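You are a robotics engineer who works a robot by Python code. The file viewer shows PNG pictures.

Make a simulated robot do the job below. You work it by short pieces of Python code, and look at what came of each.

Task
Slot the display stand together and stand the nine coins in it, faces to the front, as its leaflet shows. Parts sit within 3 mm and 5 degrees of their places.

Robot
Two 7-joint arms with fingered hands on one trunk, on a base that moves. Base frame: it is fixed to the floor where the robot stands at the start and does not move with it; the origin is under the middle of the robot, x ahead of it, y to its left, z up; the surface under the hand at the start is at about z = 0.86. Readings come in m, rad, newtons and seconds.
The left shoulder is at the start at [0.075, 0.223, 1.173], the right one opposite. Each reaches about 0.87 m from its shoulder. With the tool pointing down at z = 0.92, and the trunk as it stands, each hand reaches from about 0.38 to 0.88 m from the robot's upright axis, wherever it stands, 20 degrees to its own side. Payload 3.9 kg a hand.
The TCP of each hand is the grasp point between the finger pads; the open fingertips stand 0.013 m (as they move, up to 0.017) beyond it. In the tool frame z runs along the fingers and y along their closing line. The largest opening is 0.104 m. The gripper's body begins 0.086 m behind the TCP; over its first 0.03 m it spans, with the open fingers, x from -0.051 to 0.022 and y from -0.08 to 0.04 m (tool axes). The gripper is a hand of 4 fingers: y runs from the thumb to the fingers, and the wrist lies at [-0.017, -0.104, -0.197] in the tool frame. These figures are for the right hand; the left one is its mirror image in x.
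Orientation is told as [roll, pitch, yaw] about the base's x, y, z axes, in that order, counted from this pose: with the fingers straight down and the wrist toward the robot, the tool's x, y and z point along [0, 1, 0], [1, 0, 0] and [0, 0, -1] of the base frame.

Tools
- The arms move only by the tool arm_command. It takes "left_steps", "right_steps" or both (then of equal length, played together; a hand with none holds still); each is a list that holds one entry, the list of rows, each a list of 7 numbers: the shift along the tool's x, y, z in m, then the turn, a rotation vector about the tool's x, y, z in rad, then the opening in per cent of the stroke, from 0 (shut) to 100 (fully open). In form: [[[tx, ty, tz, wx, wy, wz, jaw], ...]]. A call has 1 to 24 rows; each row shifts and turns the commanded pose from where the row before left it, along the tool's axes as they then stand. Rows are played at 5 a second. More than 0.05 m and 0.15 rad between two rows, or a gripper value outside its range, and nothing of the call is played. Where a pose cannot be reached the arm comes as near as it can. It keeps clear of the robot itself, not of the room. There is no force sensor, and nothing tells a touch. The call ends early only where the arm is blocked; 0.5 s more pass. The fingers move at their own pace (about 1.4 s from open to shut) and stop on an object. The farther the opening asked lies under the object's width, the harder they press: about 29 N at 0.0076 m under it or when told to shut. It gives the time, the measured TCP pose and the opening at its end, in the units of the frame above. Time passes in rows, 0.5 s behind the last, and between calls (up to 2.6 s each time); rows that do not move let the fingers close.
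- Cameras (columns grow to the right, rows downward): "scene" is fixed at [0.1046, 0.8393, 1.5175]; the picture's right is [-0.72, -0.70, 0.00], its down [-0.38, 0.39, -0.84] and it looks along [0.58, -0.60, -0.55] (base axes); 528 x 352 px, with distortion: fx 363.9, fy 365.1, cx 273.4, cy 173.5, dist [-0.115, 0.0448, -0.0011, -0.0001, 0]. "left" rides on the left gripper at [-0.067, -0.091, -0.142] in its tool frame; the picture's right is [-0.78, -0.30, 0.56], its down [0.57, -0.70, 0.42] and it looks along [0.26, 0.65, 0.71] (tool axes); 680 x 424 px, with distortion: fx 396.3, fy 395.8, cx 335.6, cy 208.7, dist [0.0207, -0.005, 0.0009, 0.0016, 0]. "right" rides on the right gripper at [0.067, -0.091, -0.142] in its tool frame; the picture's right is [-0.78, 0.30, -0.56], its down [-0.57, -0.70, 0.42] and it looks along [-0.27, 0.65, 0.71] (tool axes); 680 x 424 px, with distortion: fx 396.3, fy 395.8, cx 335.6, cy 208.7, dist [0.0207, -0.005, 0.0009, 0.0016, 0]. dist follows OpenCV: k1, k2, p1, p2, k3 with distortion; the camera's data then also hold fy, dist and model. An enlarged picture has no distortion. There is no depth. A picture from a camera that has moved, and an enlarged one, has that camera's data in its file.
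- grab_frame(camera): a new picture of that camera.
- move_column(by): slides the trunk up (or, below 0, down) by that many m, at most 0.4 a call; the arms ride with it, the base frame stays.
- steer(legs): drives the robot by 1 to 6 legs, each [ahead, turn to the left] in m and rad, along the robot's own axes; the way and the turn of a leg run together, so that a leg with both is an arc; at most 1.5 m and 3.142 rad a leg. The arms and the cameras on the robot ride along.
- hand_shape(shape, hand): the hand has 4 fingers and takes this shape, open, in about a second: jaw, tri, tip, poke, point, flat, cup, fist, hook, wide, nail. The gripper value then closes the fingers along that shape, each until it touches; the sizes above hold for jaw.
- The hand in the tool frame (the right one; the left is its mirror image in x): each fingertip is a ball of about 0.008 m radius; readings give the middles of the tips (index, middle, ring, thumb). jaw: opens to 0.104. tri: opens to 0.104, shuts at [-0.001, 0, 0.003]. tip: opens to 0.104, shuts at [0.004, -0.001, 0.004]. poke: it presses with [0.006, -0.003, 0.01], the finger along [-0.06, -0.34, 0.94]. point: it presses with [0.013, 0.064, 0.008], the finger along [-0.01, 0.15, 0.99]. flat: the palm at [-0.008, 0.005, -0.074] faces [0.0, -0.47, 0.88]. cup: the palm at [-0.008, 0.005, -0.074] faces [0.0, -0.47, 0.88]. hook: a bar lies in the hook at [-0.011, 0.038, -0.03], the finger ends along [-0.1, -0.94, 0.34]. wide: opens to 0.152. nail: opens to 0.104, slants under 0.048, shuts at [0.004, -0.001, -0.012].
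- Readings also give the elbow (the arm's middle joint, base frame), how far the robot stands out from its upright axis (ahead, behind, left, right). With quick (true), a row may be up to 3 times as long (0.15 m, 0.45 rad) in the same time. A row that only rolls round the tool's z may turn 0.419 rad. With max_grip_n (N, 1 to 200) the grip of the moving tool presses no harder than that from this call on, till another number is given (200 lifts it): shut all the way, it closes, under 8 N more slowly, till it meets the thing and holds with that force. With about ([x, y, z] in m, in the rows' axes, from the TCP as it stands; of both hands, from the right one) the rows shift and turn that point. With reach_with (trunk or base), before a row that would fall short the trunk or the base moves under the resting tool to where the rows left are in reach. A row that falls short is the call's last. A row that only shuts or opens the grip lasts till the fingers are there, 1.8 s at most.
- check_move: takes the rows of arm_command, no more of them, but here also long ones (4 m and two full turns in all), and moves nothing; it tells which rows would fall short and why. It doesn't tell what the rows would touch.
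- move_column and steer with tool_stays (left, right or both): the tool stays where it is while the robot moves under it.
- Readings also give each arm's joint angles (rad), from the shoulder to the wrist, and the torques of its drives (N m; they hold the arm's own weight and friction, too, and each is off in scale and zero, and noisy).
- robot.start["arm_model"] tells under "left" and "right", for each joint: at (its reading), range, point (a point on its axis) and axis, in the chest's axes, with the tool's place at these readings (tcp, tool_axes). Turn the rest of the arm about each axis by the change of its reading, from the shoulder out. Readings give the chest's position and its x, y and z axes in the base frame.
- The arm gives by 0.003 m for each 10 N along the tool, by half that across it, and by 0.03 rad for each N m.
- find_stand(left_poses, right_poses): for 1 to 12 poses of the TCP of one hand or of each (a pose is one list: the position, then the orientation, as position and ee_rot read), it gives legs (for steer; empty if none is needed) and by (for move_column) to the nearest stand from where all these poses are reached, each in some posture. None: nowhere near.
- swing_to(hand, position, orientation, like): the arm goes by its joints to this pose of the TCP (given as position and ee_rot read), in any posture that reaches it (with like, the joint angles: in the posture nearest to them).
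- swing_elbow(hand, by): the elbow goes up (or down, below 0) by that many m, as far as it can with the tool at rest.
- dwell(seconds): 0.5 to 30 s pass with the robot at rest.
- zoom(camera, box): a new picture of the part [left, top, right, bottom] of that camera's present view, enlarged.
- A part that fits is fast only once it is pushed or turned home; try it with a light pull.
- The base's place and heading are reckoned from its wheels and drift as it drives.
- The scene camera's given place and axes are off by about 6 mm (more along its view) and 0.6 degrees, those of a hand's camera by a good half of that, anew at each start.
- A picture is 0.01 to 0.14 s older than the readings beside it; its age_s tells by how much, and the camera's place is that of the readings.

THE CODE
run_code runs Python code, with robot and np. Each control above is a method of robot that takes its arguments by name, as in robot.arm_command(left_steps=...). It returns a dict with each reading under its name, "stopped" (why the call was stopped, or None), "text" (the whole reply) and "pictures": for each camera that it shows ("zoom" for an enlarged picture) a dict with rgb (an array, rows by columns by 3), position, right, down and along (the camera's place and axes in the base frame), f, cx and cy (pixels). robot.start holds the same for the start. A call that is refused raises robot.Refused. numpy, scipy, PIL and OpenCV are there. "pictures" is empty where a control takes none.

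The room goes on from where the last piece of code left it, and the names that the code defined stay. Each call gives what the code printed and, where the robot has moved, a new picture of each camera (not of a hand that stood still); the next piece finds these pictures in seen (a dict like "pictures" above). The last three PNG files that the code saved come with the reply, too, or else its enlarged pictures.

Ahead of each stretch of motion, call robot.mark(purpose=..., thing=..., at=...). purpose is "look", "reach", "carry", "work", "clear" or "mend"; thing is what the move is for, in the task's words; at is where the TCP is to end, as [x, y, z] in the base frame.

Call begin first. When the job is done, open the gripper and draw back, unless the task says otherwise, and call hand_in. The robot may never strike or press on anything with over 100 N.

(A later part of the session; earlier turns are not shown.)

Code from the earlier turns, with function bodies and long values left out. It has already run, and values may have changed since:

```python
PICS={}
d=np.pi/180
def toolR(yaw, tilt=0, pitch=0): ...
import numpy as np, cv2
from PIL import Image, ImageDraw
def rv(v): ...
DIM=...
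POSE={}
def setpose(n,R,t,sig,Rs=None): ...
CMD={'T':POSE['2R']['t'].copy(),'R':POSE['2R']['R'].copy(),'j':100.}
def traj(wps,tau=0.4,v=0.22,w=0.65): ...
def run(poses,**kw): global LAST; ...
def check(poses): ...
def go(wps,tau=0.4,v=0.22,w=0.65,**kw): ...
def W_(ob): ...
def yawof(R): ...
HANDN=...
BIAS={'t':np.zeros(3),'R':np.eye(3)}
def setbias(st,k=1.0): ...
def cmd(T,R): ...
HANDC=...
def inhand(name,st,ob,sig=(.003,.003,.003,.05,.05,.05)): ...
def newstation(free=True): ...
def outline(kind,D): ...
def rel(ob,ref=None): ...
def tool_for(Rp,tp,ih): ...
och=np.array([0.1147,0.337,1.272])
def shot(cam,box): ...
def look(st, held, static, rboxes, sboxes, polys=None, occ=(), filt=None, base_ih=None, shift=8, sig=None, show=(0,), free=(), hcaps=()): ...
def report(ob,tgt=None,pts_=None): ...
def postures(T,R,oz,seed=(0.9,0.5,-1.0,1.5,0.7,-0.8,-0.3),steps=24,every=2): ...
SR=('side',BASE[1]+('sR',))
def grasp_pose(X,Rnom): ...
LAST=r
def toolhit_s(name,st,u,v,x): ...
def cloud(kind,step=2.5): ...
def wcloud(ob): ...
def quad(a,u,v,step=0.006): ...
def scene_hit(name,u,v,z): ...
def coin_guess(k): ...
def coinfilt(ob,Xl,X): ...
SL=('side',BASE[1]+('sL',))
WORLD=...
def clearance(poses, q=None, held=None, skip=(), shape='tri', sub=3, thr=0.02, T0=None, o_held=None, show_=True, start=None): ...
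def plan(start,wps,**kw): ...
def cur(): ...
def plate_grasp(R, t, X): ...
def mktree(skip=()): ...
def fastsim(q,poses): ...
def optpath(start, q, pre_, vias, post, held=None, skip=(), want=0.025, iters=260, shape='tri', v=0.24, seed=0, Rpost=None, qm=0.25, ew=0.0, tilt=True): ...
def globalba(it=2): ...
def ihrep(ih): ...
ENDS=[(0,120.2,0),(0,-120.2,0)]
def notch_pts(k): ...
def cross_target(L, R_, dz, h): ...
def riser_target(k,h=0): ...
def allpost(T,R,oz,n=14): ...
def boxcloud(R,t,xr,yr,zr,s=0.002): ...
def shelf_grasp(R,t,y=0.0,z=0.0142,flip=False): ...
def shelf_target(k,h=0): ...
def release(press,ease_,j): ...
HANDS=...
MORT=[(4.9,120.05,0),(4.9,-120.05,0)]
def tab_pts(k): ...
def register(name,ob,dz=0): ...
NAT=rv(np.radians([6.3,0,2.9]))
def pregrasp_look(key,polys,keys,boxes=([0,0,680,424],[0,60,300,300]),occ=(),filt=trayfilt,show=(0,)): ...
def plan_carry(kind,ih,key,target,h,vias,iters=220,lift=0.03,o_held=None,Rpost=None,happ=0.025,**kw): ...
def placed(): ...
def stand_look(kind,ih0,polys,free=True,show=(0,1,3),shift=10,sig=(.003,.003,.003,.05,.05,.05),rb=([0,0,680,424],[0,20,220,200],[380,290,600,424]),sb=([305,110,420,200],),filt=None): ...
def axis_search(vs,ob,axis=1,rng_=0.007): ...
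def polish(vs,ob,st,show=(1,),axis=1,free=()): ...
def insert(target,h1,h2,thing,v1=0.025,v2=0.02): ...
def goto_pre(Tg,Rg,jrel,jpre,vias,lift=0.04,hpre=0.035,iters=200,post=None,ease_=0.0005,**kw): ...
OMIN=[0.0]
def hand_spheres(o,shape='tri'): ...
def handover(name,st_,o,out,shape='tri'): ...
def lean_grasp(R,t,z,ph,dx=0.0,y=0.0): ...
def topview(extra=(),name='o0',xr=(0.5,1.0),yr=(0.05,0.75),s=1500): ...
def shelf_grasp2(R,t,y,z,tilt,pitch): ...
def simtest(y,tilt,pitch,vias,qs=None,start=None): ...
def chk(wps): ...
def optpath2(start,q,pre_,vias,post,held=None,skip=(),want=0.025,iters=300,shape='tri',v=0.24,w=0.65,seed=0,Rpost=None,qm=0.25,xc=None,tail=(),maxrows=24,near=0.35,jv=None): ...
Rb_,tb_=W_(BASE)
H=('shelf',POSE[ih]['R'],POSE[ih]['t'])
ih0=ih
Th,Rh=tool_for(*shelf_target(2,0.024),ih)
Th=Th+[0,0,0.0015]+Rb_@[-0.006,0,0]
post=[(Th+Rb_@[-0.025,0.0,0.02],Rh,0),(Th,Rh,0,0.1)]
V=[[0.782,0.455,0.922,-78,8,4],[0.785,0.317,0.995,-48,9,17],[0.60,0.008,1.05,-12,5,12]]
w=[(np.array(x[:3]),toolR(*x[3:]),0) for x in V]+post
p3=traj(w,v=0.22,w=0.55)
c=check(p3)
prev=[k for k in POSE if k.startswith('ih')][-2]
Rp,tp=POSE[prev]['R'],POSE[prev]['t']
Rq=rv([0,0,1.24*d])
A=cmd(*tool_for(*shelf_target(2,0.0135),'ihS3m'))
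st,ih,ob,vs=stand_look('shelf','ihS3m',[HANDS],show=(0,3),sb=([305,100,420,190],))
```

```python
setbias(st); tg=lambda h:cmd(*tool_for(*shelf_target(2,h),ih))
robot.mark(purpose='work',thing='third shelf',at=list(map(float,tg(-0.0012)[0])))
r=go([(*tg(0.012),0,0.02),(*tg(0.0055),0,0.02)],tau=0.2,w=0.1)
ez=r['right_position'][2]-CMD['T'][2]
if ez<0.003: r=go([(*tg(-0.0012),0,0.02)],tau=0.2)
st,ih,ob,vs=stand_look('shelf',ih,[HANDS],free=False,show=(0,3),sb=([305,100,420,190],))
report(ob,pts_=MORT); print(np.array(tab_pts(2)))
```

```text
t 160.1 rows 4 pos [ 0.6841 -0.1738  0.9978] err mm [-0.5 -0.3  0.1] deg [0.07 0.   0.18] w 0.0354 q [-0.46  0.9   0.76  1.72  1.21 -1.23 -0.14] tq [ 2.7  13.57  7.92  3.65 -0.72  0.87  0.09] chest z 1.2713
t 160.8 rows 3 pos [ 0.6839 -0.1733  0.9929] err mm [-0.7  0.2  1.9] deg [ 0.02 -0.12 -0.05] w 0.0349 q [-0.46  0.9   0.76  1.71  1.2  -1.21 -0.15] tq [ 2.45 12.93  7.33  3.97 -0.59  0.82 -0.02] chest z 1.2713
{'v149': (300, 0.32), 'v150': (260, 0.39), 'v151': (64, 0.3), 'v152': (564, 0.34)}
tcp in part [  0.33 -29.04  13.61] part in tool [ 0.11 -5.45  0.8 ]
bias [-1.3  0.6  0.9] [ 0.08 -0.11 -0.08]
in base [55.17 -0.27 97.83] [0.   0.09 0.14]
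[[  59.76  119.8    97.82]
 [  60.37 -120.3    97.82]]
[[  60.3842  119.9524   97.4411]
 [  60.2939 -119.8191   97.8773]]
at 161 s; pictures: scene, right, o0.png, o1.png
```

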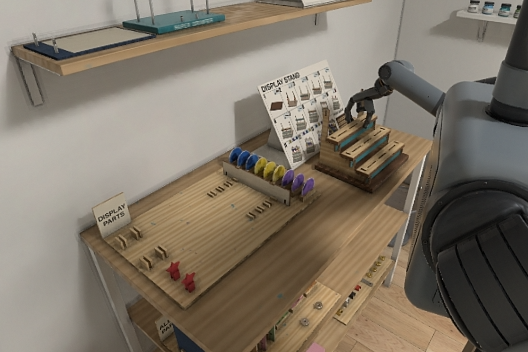

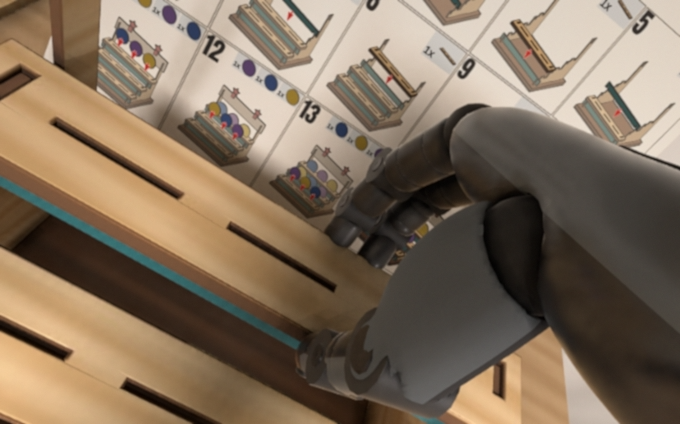

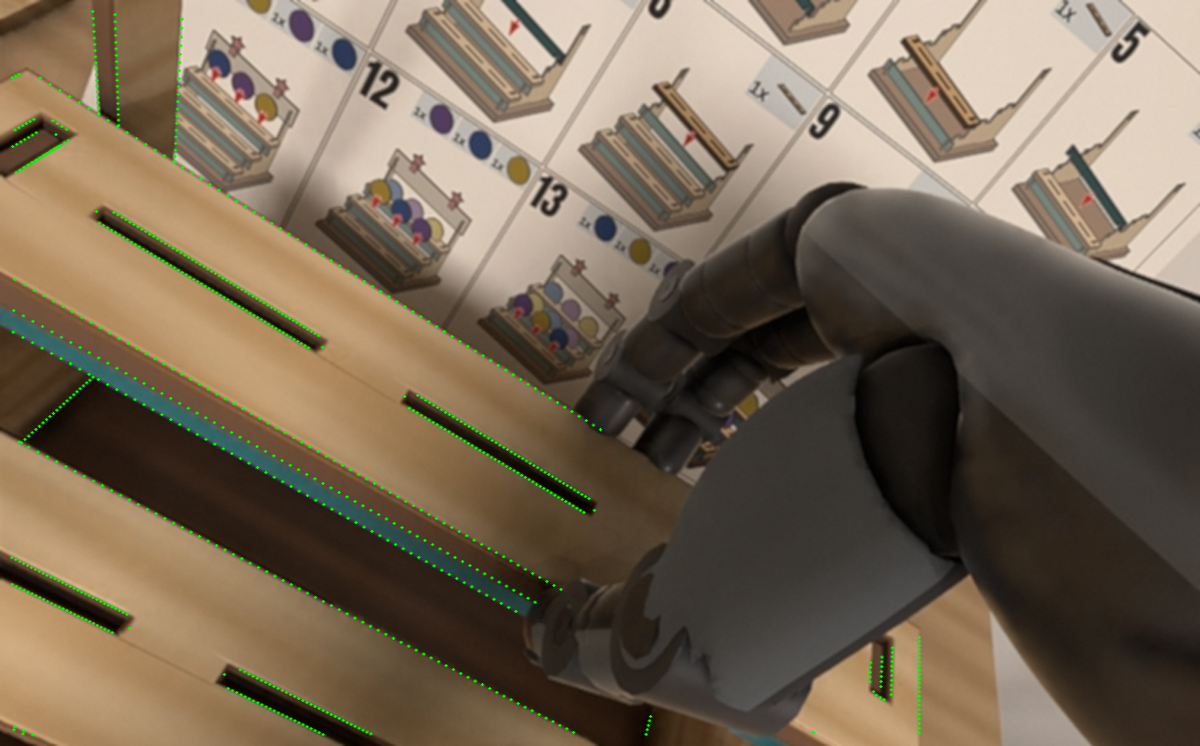

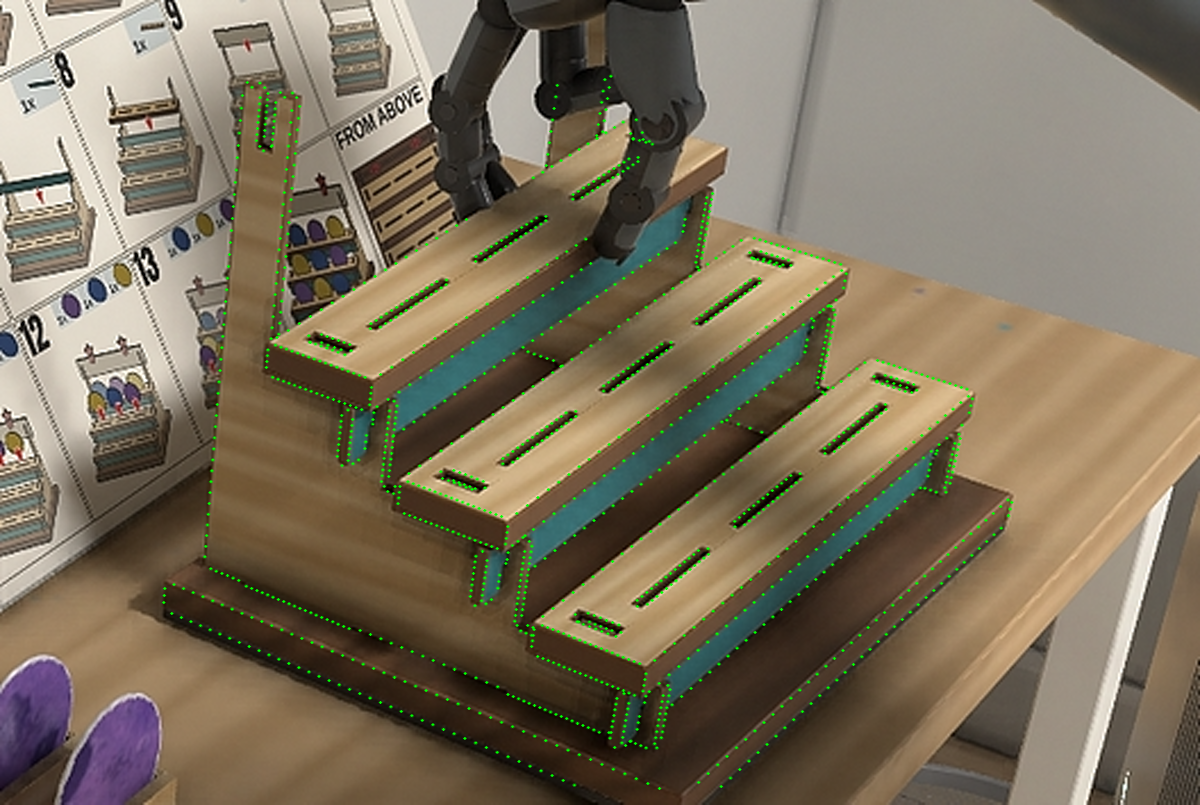

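```python
register('sh3',ob); BIAS['t']*=0;BIAS['R']=np.eye(3)
print({k:round(float(v),2) for k,v in DIM['side'].items()}); print({k:round(float(v),2) for k,v in DIM['header'].items()})
o=outline('side',DIM['side']); 
try: print(np.round(np.array(o[0][0] if isinstance(o[0],list) else o[0]),1).tolist())
except Exception as e: print(o)
```

```text
{'t': 4.97, 'f': -20.46, 'r': 172.6, 'b': 12.07, 'h1': 38.73, 'dh': 35.26, 'pitch': 60.13, 'n0': -14.17, 'nw': 6.62, 'nd': 12.02, 't0': 1.62, 'tw': 14.75, 'th': 11.1, 'p0': 151.78, 'top': 211.5, 'pn': 158.59, 'pd': 22.31, 'a1': 38.57, 'b0': 105.65, 'b1': 153.34}
{'t': 4.67, 'L': 268.93, 'H': 53.57, 'S': 240.14, 'nw': 6.38, 'nd': 18.12, 'sp': 70.21, 'sw': 17.71, 'sd': 4.72}
[[0.0, 0.0], [38.6, 0.0], [38.6, 12.1], [105.6, 12.1], [105.6, 0.0], [153.3, 0.0], [153.3, 12.1], [172.6, 12.1], [172.6, 211.5], [165.2, 211.5], [165.2, 189.2], [158.6, 189.2], [158.6, 211.5], [151.8, 211.5], [151.8, 109.2], [136.6, 109.2], [136.6, 120.3], [121.9, 120.3], [121.9, 109.2], [112.7, 109.2], [112.7, 97.2], [106.1, 97.2], [106.1, 109.2], [99.8, 109.2], [99.8, 74.0], [76.5, 74.0], [76.5, 85.1], [61.8, 85.1], [61.8, 74.0], [52.6, 74.0], [52.6, 62.0], [46.0, 62.0], [46.0, 74.0], [39.7, 74.0], [39.7, 38.7], [16.4, 38.7], [16.4, 49.8], [1.6, 49.8], [1.6, 38.7], [-7.5, 38.7], [-7.5, 26.7], [-14.2, 26.7], [-14.2, 38.7], [-20.5, 38.7], [-20.5, 12.1], [0.0, 12.1]]
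at 161 s; pictures: none, as the robot has not moved
```

```python
def post_pts():
    g=DIM['side']; X=np.array([g['pn']+g['nw']/2,0,g['top']-g['pd']])/1000
    return [rel(s)[0]@X+rel(s)[1] for s in (SL,SR)]
def header_target(h=0): return cross_target(*post_pts(),-DIM['header']['nd']/1000,h)
print(np.array(post_pts())*1000, header_target()[1])
R_,t_=W_(WORLD['hdr']); GH=[0,0,0.046]
Tg,Rg=plate_grasp(R_,t_,GH)
s0=(CMD['T']+[0,0,0.0015],CMD['R'].copy(),54)
post=[(Tg+[0,0,0.06],Rg,12),(Tg+[0,0,0.03],Rg,12,0.12)]
w=optpath2(s0,LAST['right_joint angles'],[(s0[0]+[0,0,0.035],s0[1],54,0.12)],[[0.63,-0.06,1.06,15,12,0],[0.62,0.06,1.04,38,16,0],[0.73,0.2,1.0,80,6,0]],post,iters=400)
p1=plan(s0,w,v=0.24); s1=clearance(p1,start=s0); p2=plan(p1[-1],[(Tg,Rg,12,0.06)]); clearance(p2,q=s1[-1][0],start=p1[-1],thr=0.02); print(check(p1+p2))
Rp,tp=header_target(0.048); Tt,Rt=grasp_pose(tp+Rp@GH,toolR(yawof(Rp))); print(Tt)
for q,e,m in sorted(postures(Tt,Rt,och[2]),key=lambda a:a[1][2]): print(np.round(q,2),np.round(e,2),round(m,2))
```

```text
[[  93.036   119.9797  177.3878]
 [  92.9834 -119.642   177.8083]] [ 0.7189 -0.1413  1.04  ]
cost 4.36 t 21.9 [[0.619, -0.032, 1.062, 36.578, 6.534, 4.268], [0.626, 0.017, 1.057, 45.976, 10.167, -5.057], [0.733, 0.165, 0.986, 78.175, 6.871, -3.417]]
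 rows 19 close: {'thumb-Psh3': (np.float64(4.7), 0), 'index-Psh3': (np.float64(7.7), 0), 'middle-Psh3': (np.float64(8.0), 0), 'thumb-hdr': (np.float64(13.0), 18), 'index-hdr': (np.float64(15.8), 18), 'middle-hdr': (np.float64(16.4), 18)}
 margins [0.61 1.24 1.71 0.41 1.24 0.47 1.79] end q [ 0.48  0.84 -0.15  1.36  1.58 -1.52 -1.21] elbow [0.47 0.02 1.12]
 rows 5 close: {'thumb-hdr': (np.float64(2.7), 4), 'index-hdr': (np.float64(4.7), 4), 'middle-hdr': (np.float64(5.6), 2), 'thumb-c4': (np.float64(15.0), 4)}
 margins [1.63 1.21 2.39 1.16 1.28 0.49 1.74] end q [ 0.48  0.8  -0.17  1.3   1.56 -1.49 -1.27] elbow [0.47 0.03 1.11]
every row is in reach
[ 0.7197 -0.1413  1.134 ]
[ 0.3   0.66  1.    1.8   0.6  -1.85 -0.39] [0.42 0.01 1.08] 0.16
[ 0.14  0.74  0.94  1.82  0.77 -1.75 -0.27] [ 0.38 -0.03  1.08] 0.26
[ 0.46  0.59  1.06  1.78  0.42 -1.92 -0.52] [0.45 0.04 1.08] 0.09
[-0.04  0.83  0.91  1.84  0.92 -1.63 -0.16] [ 0.35 -0.06  1.09] 0.38
[ 0.62  0.54  1.13  1.75  0.24 -1.95 -0.67] [0.48 0.07 1.1 ] 0.05
[ 0.77  0.5   1.21  1.71  0.05 -1.97 -0.82] [0.51 0.1  1.12] 0.04
[-0.21  0.94  0.88  1.84  1.06 -1.49 -0.07] [ 0.32 -0.09  1.12] 0.52
[ 0.92  0.48  1.3   1.68 -0.14 -1.95 -0.96] [0.53 0.12 1.15] 0.06
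[-0.4   1.05  0.88  1.85  1.19 -1.34 -0.01] [ 0.29 -0.11  1.16] 0.67
[ 1.08  0.48  1.4   1.64 -0.33 -1.91 -1.1 ] [0.55 0.14 1.18] 0.1
[-0.59  1.16  0.9   1.84  1.31 -1.19  0.04] [ 0.27 -0.13  1.2 ] 0.56
[ 1.23  0.48  1.5   1.61 -0.51 -1.85 -1.23] [0.56 0.16 1.22] 0.16
[-0.8   1.25  0.96  1.84  1.42 -1.04  0.07] [ 0.25 -0.14  1.24] 0.36
[ 1.39  0.51  1.61  1.58 -0.68 -1.76 -1.35] [0.57 0.17 1.26] 0.24
[-1.01  1.34  1.04  1.83  1.53 -0.91  0.09] [ 0.25 -0.14  1.28] 0.14
at 161 s; pictures: scene
```

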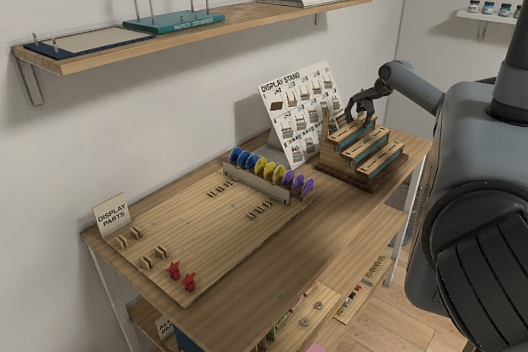

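```python
robot.mark(purpose='clear',thing='third shelf',at=list(map(float,CMD['T']+[0,0,0.035])))
r=release(0,0.0015,54)
robot.mark(purpose='reach',thing='header',at=list(map(float,Tg)))
r=run(p1)
st,vs=pregrasp_look('hdr',[HANDN],['hdr']+[f'c{k}' for k in range(0,5)],filt=coinfilt)
```

```text
t 162.5 rows 2 pos [ 0.6844 -0.1736  0.9936] err mm [-0.2 -0.1  1.1] deg [ 0.19 -0.05  0.18] w 0.057 q [-0.46  0.9   0.76  1.71  1.2  -1.22 -0.15] tq [ 1.89 13.81  7.4   3.26 -0.69  0.74  0.05] chest z 1.2713
t 166.7 rows 19 pos [0.7773 0.2315 0.9455] err mm [-1.5  0.7 -0.5] deg [-0.19  0.13 -0.25] w 0.0107 q [ 0.48  0.83 -0.15  1.37  1.57 -1.52 -1.2 ] tq [13.92  9.71  6.71  4.58  0.04  0.41  0.18] chest z 1.2717
{'v153': (160, 0.4), 'v154': (156, 0.38)}
tcp in part frame [ 1.3  1.4 76.2] bias [-1.4  0.3  0.2] [-0.21  0.12 -0.27]
at 167 s; pictures: scene, right, o0.png
```

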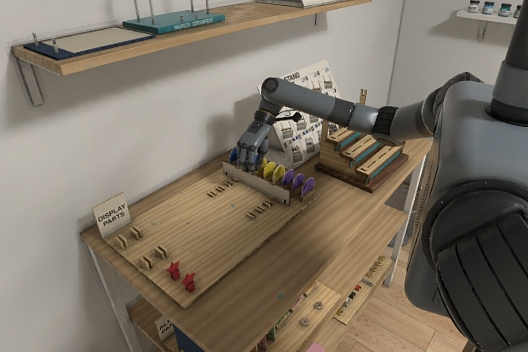

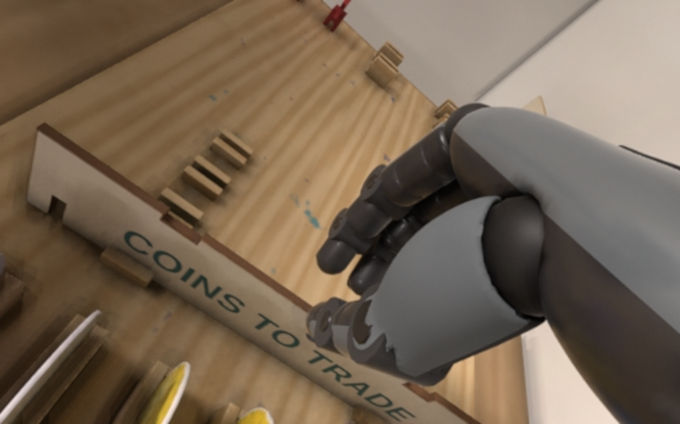

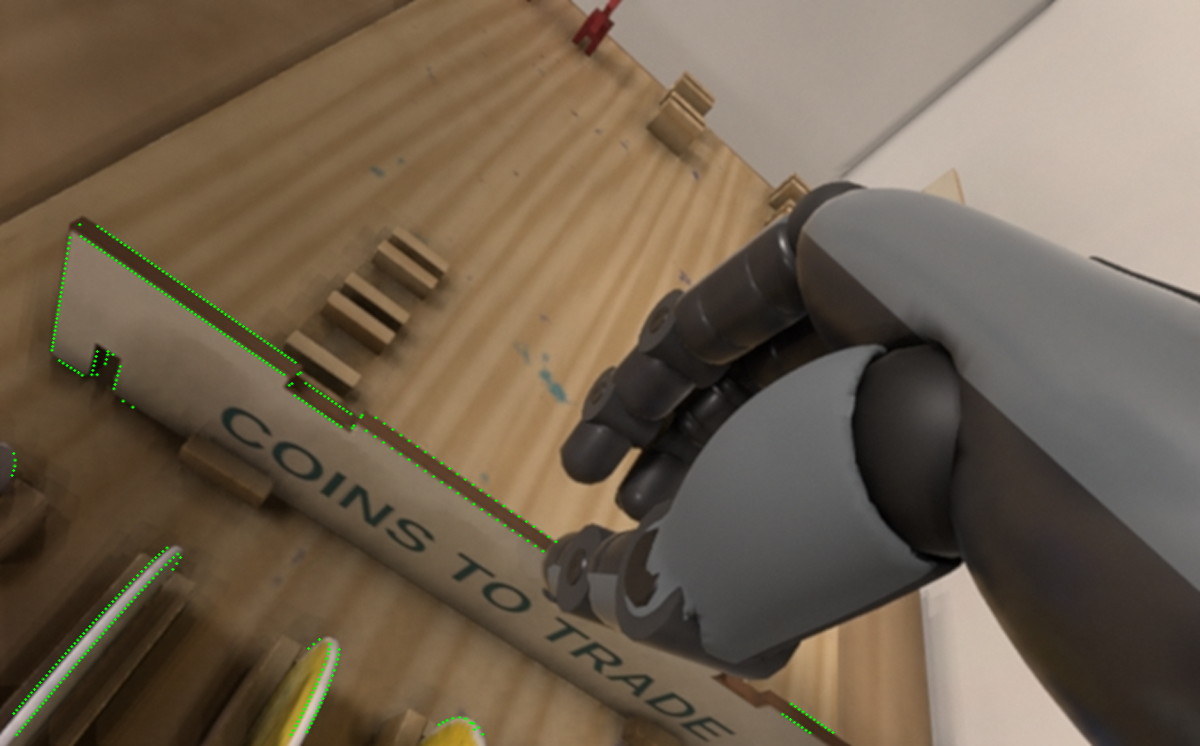

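```python
stB=st; vstarB=shot('right',[290,0,380,56])
setbias(st,0.8)
Tg,Rg=cmd(*plate_grasp(R_,t_,GH))
poses=traj([(Tg,Rg,12,0.06)]);poses.append((Tg,Rg,0.0)); r=run(poses); print(r['right_fingertips'])
st=newstation(); inhand('ihH',st,WORLD['hdr']); ob=('header',(st,'ihH'))
vs=look(st,ob,[WORLD[f'c{k}'] for k in range(5)],[[0,0,680,424],[0,20,300,300]],[[205,140,295,215]],polys=[HANDC],show=(0,),filt=coinfilt)
ihrep('ihH'); stC=st; vstarC=shot('right',[290,0,380,56])
Image.fromarray(np.hstack([cv2.resize(PICS[n]['rgb'],(680,424)) for n in (vstarB,vstarC)])).save('o1.png')
```

```text
t 168.8 rows 6 pos [0.7791 0.2311 0.915 ] err mm [-0.9  0.5 -0.8] deg [-0.02 -0.06 -0.04] w 0.0 q [ 0.48  0.8  -0.18  1.3   1.56 -1.48 -1.27] tq [14.42  9.6   6.14  4.61  0.27  0.39  0.04] chest z 1.2716
[[0.0067, 0.0086, 0.0036], [-0.0108, 0.0082, 0.0042], [-0.0294, -0.0066, -0.0552], [-0.0006, -0.0084, 0.0029]]
{'v156': (213, 0.44), 'v157': (179, 0.46), 'v158': (310, 0.4)}
tcp in part [-1.45  0.28 45.92] part in tool [9.79 0.26 3.08]
at 169 s; pictures: scene, right, o0.png, o1.png
```

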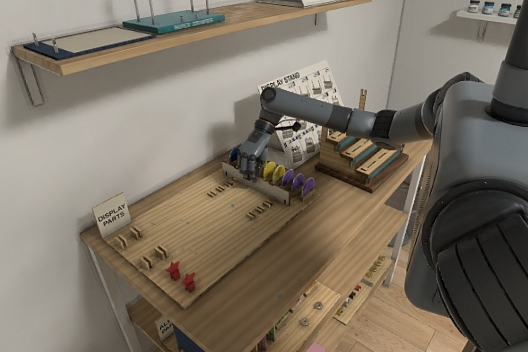

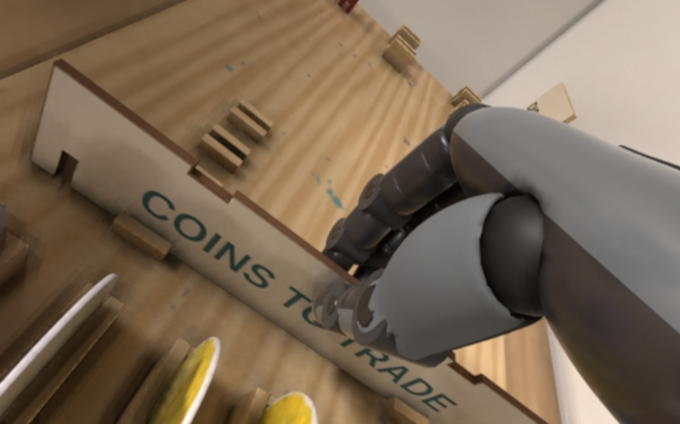

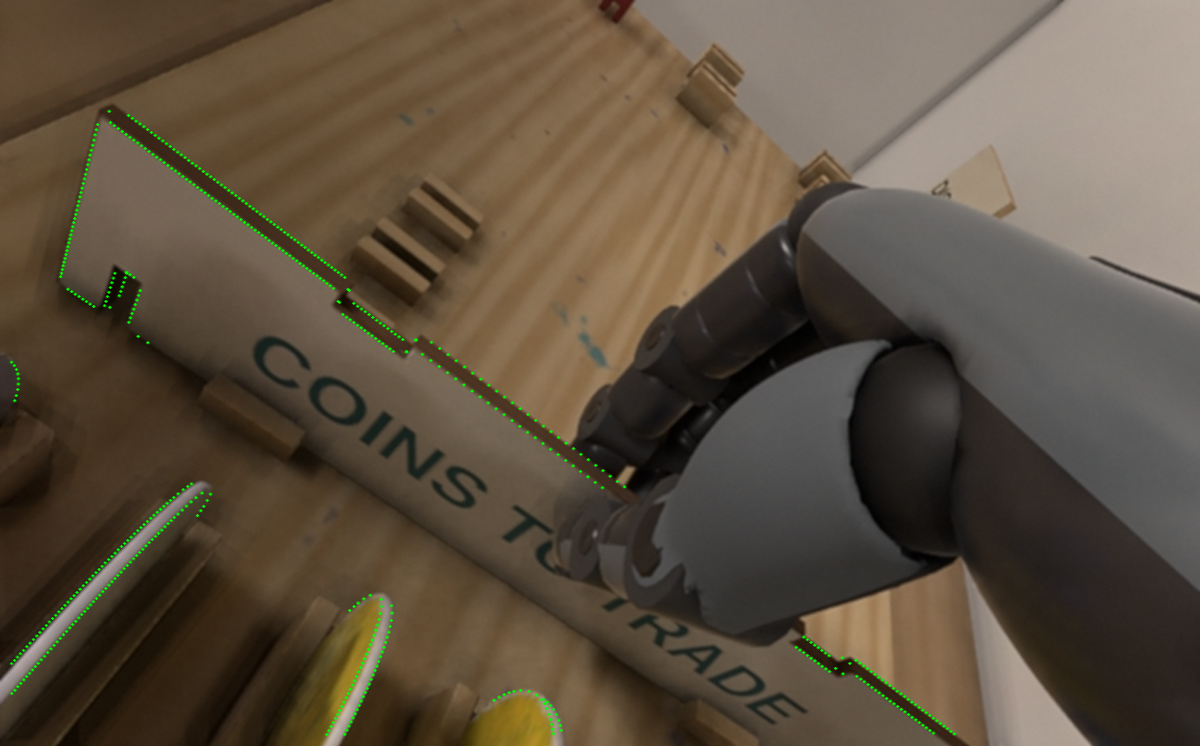

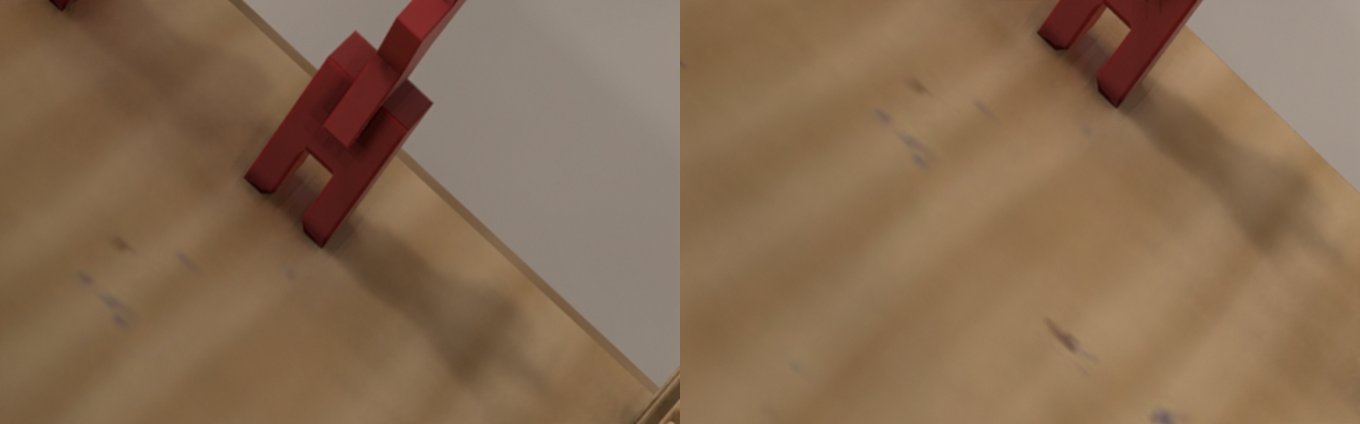

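```python
BIAS['t']*=0;BIAS['R']=np.eye(3)
H=('header',POSE['ihH']['R'],POSE['ihH']['t'])
Th,Rh=tool_for(*header_target(0.049),'ihH'); Th=Th+[0,0,0.001]
T0,R0c,_=cur()
pre=[(T0+R_@[0.0015,0,0.025],R0c,0,0.07)]
post=[(Th+Rb_@[-0.02,0.0,0.025],Rh,0),(Th,Rh,0,0.1)]
w=optpath2(cur(),LAST['right_joint angles'],pre,[[0.765,0.235,1.02,85,0,0],[0.68,0.13,1.14,35,22,0],[0.66,-0.02,1.17,8,15,0]],post,held=H,skip=('hdr',),want=0.028,qm=0.22,iters=500,Rpost=NAT.T)
p3=traj(w,v=0.24); clearance(p3,held=H,skip=('hdr',),thr=0.028); print(check(p3),Th)
print(np.round([p[0] for p in p3[::2]],3))
```

```text
cost 4.21 t 32.4 [[0.739, 0.211, 0.986, 89.518, -4.359, 1.282], [0.713, 0.049, 1.12, 49.437, 0.05, -2.282], [0.715, -0.007, 1.155, 39.903, -2.403, -4.128]]
 rows 19 close: {'HELD-cleats': (np.float64(0.2), 1), 'HELD-tray': (np.float64(1.4), 0), 'HELD-sR': (np.float64(10.0), 18), 'HELD-sL': (np.float64(10.3), 18), 'thumb-c4': (np.float64(20.8), 0), 'HELD-leaflet': (np.float64(21.5), 7), 'HELD-c6': (np.float64(24.1), 4), 'HELD-c7': (np.float64(24.1), 3), 'HELD-c5': (np.float64(26.0), 4), 'HELD-c4': (np.float64(27.9), 4)}
 margins [0.76 1.21 1.59 0.53 1.26 0.5  1.73] end q [-0.37  0.97  0.91  1.89  1.15 -1.33 -0.04] elbow [ 0.28 -0.1   1.14]
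every row is in reach [ 0.7175 -0.1411  1.1359]
[[ 0.78   0.231  0.919]
 [ 0.77   0.227  0.949]
 [ 0.736  0.189  1.004]
 [ 0.726  0.132  1.052]
 [ 0.717  0.073  1.1  ]
 [ 0.714  0.005  1.145]
 [ 0.709 -0.054  1.157]
 [ 0.702 -0.107  1.159]
 [ 0.706 -0.141  1.15 ]
 [ 0.717 -0.141  1.136]]
at 169 s; pictures: scene
```

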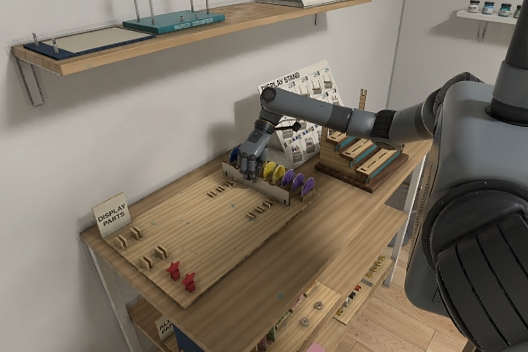

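```python
V=[[0.745,0.215,1.005,88,-3,0],[0.69,0.07,1.125,47,3,-2],[0.69,-0.01,1.16,32,2,-3]]
w=pre+[(np.array(x[:3]),toolR(*x[3:])@NAT.T,0) for x in V]+post
p3=traj(w,v=0.24); clearance(p3,held=H,skip=('hdr',),thr=0.035); c=check(p3); print(c)
```

```text
rows 19 close: {'HELD-cleats': (np.float64(0.2), 1), 'HELD-tray': (np.float64(1.4), 0), 'HELD-sR': (np.float64(10.0), 18), 'HELD-sL': (np.float64(10.3), 18), 'thumb-c4': (np.float64(20.8), 0), 'HELD-c7': (np.float64(30.2), 3), 'HELD-c6': (np.float64(32.0), 3), 'HELD-c5': (np.float64(34.0), 3), 'HELD-rack': (np.float64(34.7), 2)}
 margins [0.76 1.21 1.58 0.43 1.25 0.5  1.73] end q [-0.37  0.98  0.91  1.89  1.15 -1.33 -0.04] elbow [ 0.28 -0.1   1.14]
every row is in reach
at 169 s; pictures: scene
```

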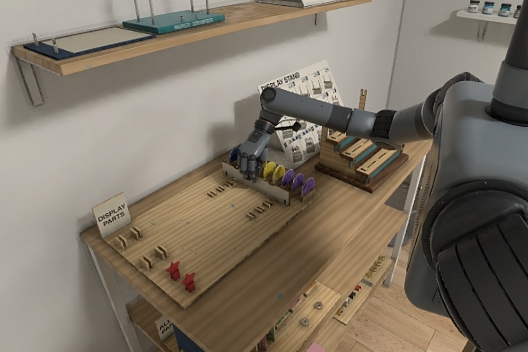

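```python
robot.mark(purpose='carry',thing='header',at=list(map(float,Th)))
del WORLD['hdr']
r=run(p3); print(r['right_fingertips'])
HRB=([0,0,680,424],[0,40,220,280],[380,290,600,424]); HSB=([300,65,410,165],)
st,ih,ob,vs=stand_look('header','ihH',[HANDC],sig=(.004,.004,.004,.1,.05,.05),shift=14,show=(),rb=HRB,sb=HSB)
polish(vs,ob,st,show=(0,1,3))
report(ob,pts_=ENDS); print(np.array(post_pts())*1000)
```

```text
t 172.9 rows 19 pos [ 0.7173 -0.1408  1.1359] err mm [-0.2  0.3  0. ] deg [0.17 0.11 0.23] w 0.0 q [-0.37  0.97  0.9   1.89  1.15 -1.33 -0.04] tq [ 3.22 13.49  7.15  2.88 -0.82  0.97  0.09] chest z 1.273
[[0.0073, 0.009, 0.0043], [-0.0108, 0.0079, 0.0024], [-0.0302, -0.0048, -0.0643], [-0.0001, -0.0067, 0.0032]]
{'v161': (244, 0.43), 'v162': (240, 0.39), 'v163': (104, 0.94), 'v164': (474, 0.31)}
tcp in part [-1.7   0.52 44.99] part in tool [ 8.65 -0.27  3.35]
bias [-0.8  0.  -0.3] [0.13 0.1  0.25]
axis shift mm -0.1
{'v161': (244, 0.44), 'v162': (241, 0.34), 'v163': (103, 0.76), 'v164': (474, 0.31)}
tcp in part [-1.55  0.48 44.81] part in tool [ 8.31 -0.33  3.4 ]
in base [ 93.45  -0.27 210.36] [-0.38 -1.4  -0.12]
[[  93.71  119.92  209.56]
 [  93.19 -120.47  211.16]]
[[  93.036   119.9797  177.3878]
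 [  92.9834 -119.642   177.8083]]
at 173 s; pictures: scene, right, o0.png, o1.png, o2.png
```

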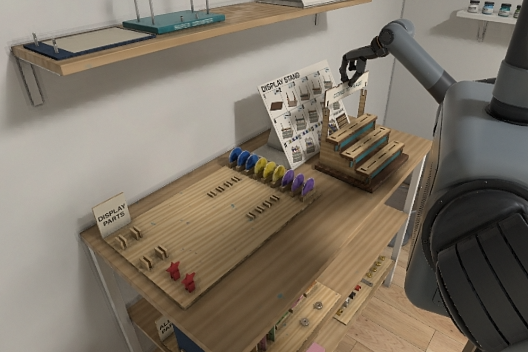

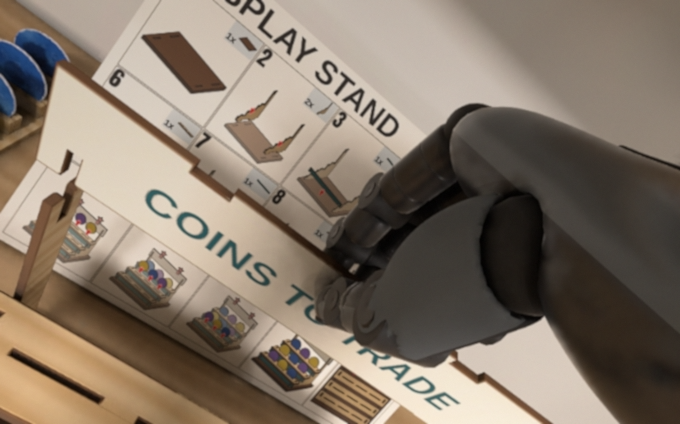

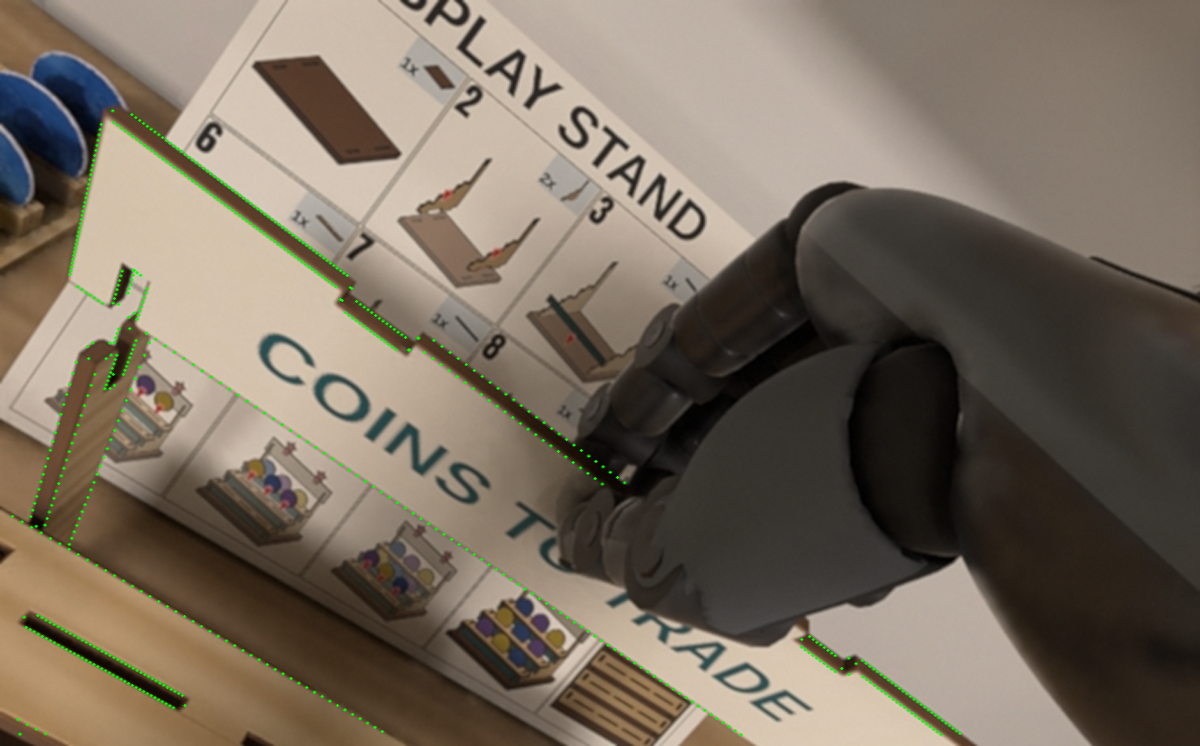

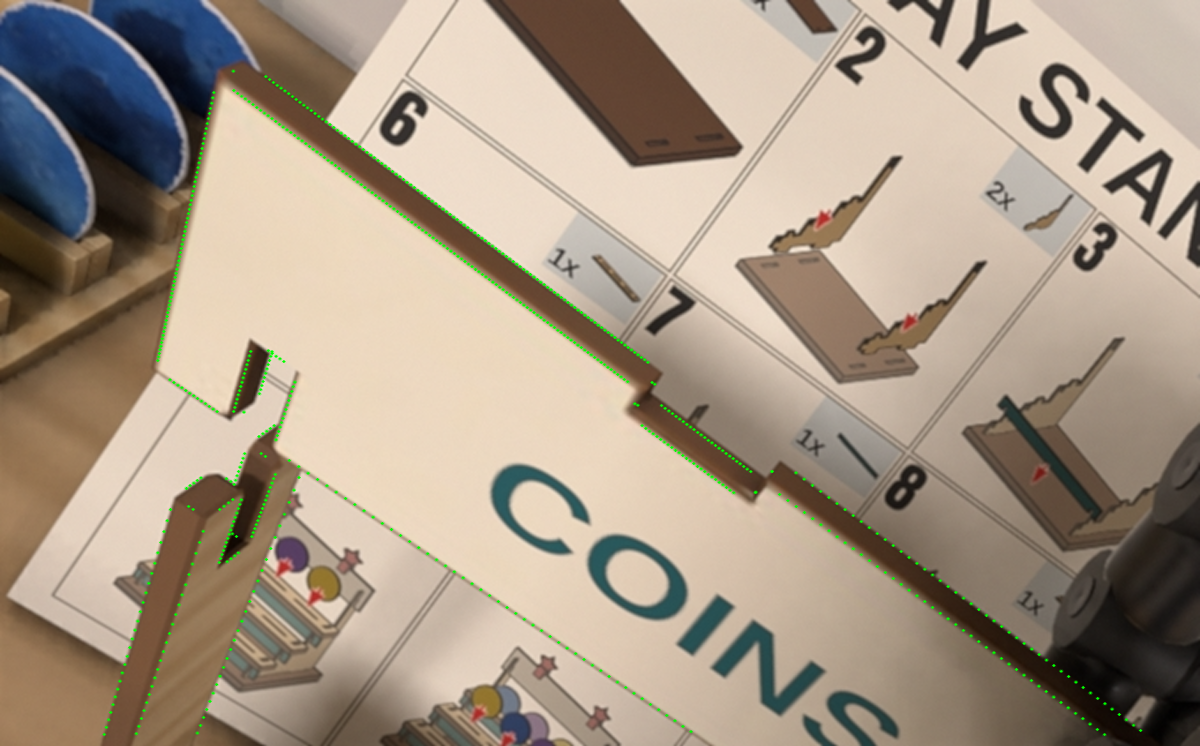

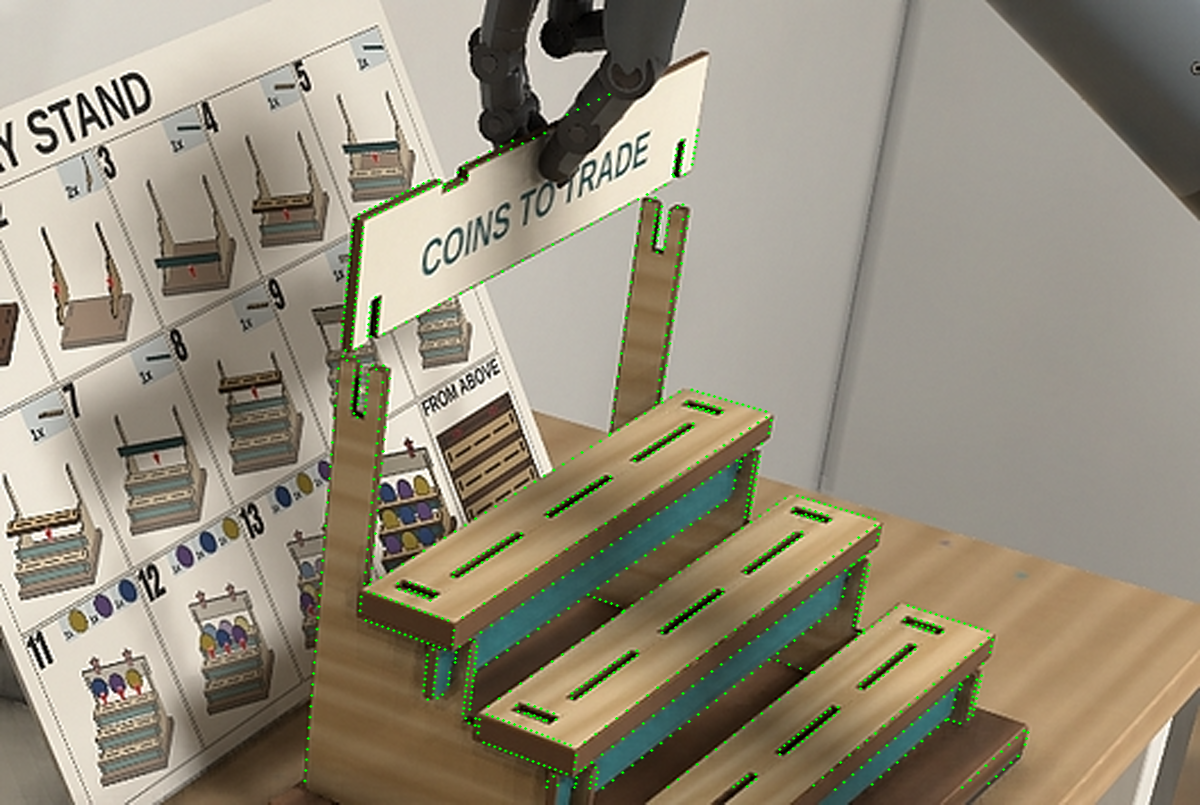

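```python
setbias(st); tg=lambda h:cmd(*tool_for(*header_target(h),ih))
robot.mark(purpose='work',thing='header',at=list(map(float,tg(-0.001)[0])))
r=go([(*tg(0.044),0,0.025),(*tg(0.033),0,0.02)],tau=0.2,w=0.12)
st,ih,ob,vs=stand_look('header',ih,[HANDC],sig=(.002,.002,.002,.03,.03,.03),shift=6,show=(1,3),rb=HRB,sb=HSB)
report(ob,pts_=[[0,120,18],[0,-120,18]]); print(np.array(post_pts())*1000)
```

```text
t 174.6 rows 6 pos [ 0.7183 -0.1413  1.1175] err mm [ 0.2 -0.4 -0.6] deg [-0.11 -0.04  0.27] w 0.0 q [-0.37  0.96  0.87  1.88  1.14 -1.32 -0.04] tq [ 3.21 13.59  7.81  2.92 -0.77  1.    0.02] chest z 1.273
{'v166': (258, 0.43), 'v167': (247, 0.37), 'v168': (102, 0.79), 'v169': (455, 0.32)}
tcp in part [-1.66  0.19 45.15] part in tool [ 8.   -0.94  3.96]
bias [-1.4  0.1 -0.3] [-0.12 -0.03  0.27]
in base [ 92.87  -0.1  192.19] [-0.81 -0.45 -0.6 ]
[[  94.    120.14  208.5 ]
 [  91.46 -119.82  211.88]]
[[  93.036   119.9797  177.3878]
 [  92.9834 -119.642   177.8083]]
at 175 s; pictures: scene, right, o0.png, o1.png
```

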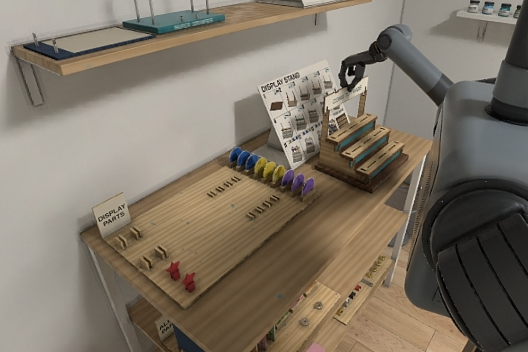

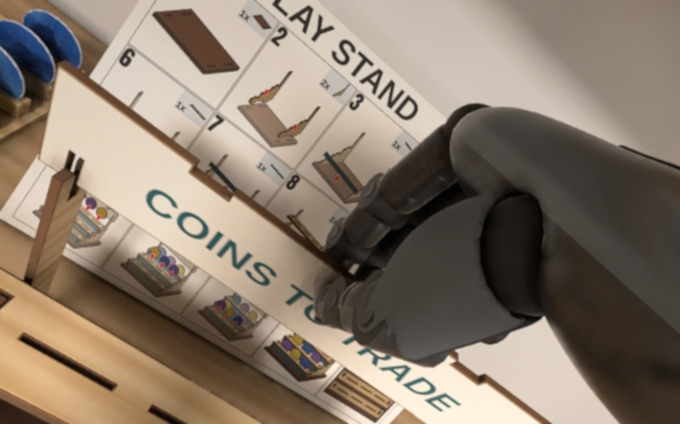

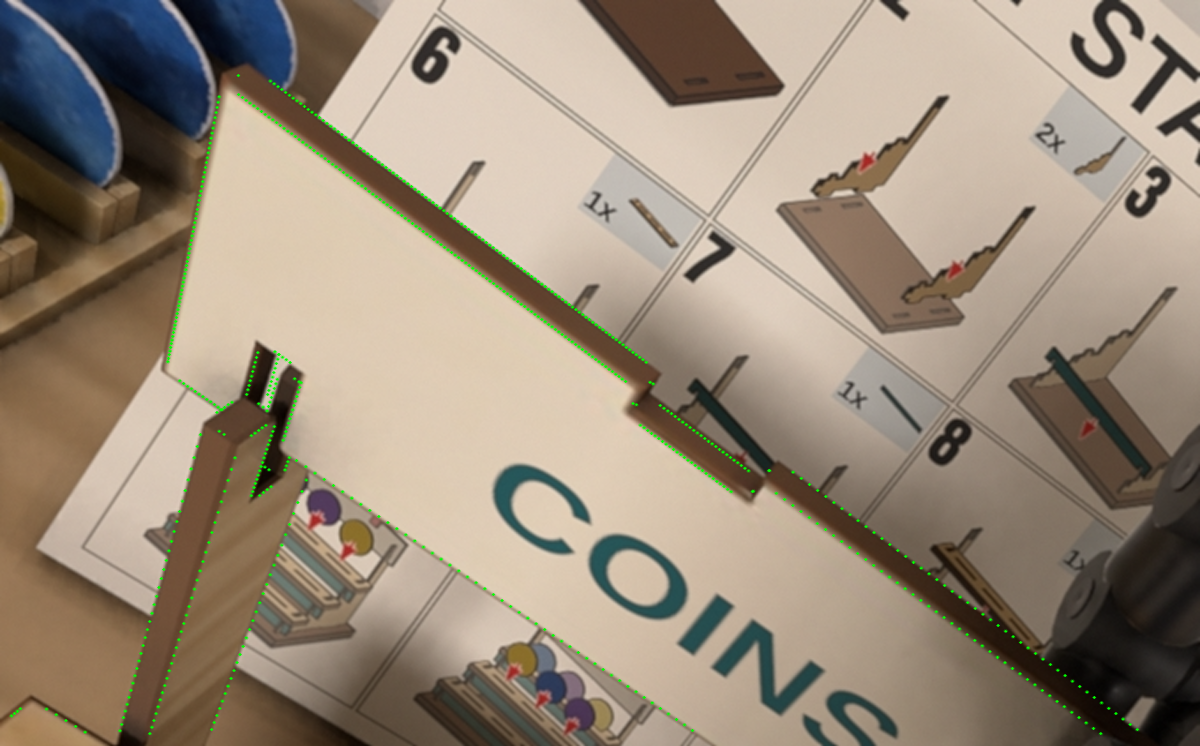

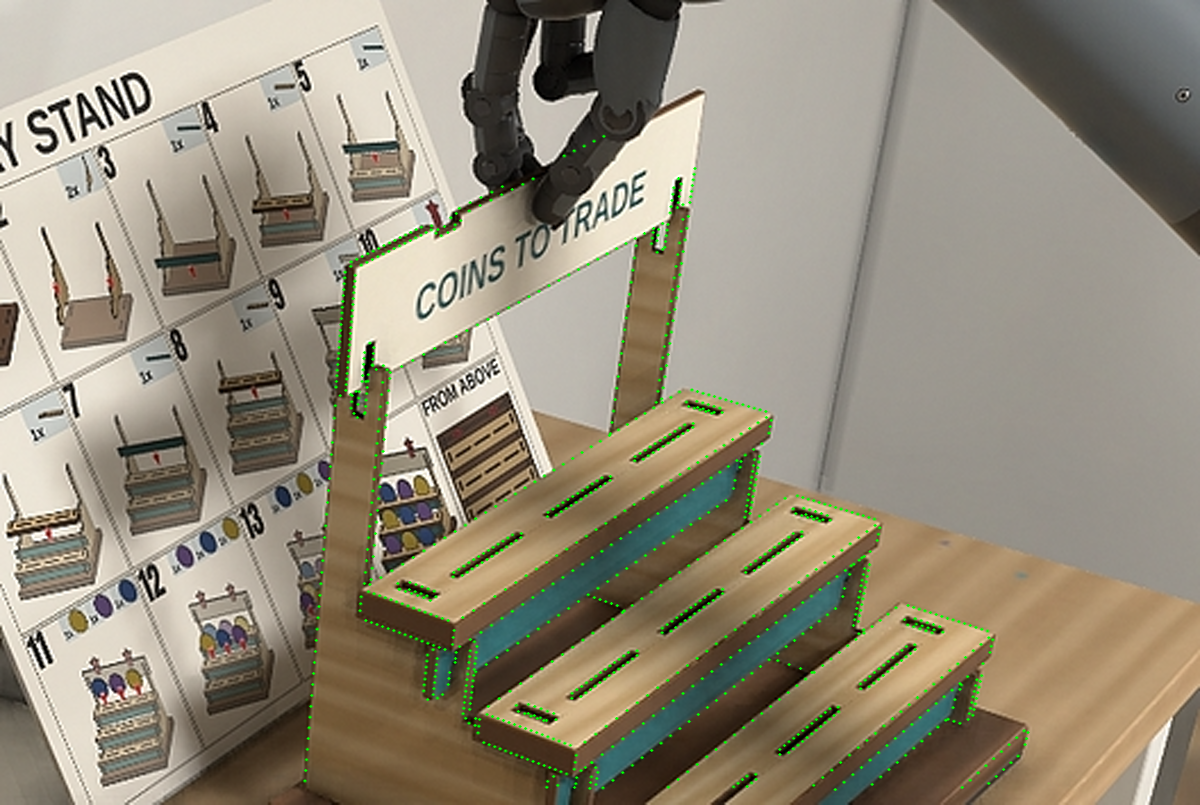

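```python
setbias(st); tg=lambda h:cmd(*tool_for(*header_target(h),ih))
r=go([(*tg(0.027),0,0.02),(*tg(0.0135),0,0.02)],tau=0.2,w=0.12)
ez=r['right_position'][2]-CMD['T'][2]
if ez<0.0025: r=go([(*tg(-0.001),0,0.022)],tau=0.2)
st,ih,ob,vs=stand_look('header',ih,[HANDC],free=False,sig=(.002,.002,.002,.04,.03,.03),shift=8,show=(1,3),rb=HRB,sb=HSB)
report(ob,pts_=[[0,120,18],[0,-120,18]]); print(np.array(post_pts())*1000)
```

```text
t 176.1 rows 6 pos [ 0.718  -0.1418  1.0991] err mm [-0.6 -0.5  0.2] deg [-0.07 -0.25  0.14] w 0.0 q [-0.37  0.94  0.85  1.86  1.14 -1.3  -0.07] tq [ 3.41 13.22  7.44  3.53 -0.74  1.01  0.09] chest z 1.273
t 177.6 rows 5 pos [ 0.7186 -0.1403  1.0863] err mm [-0.   1.   1.9] deg [-0.06 -0.37  0.14] w 0.0 q [-0.37  0.92  0.83  1.86  1.13 -1.27 -0.09] tq [ 2.58 13.32  6.66  2.69 -0.53  0.45  0.06] chest z 1.273
{'v171': (275, 0.36), 'v172': (259, 0.42), 'v173': (101, 0.76), 'v174': (431, 0.41)}
tcp in part [-1.27  0.02 44.94] part in tool [ 6.97 -1.08  3.98]
bias [-0.9  0.1  0.8] [ 0.02 -0.33  0.13]
in base [ 94.11   0.34 159.81] [ 0.02 -1.33 -0.19]
[[  94.07  120.33  177.84]
 [  93.3  -119.67  177.77]]
[[  93.036   119.9797  177.3878]
 [  92.9834 -119.642   177.8083]]
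at 178 s; pictures: scene, right, o0.png, o1.png
```

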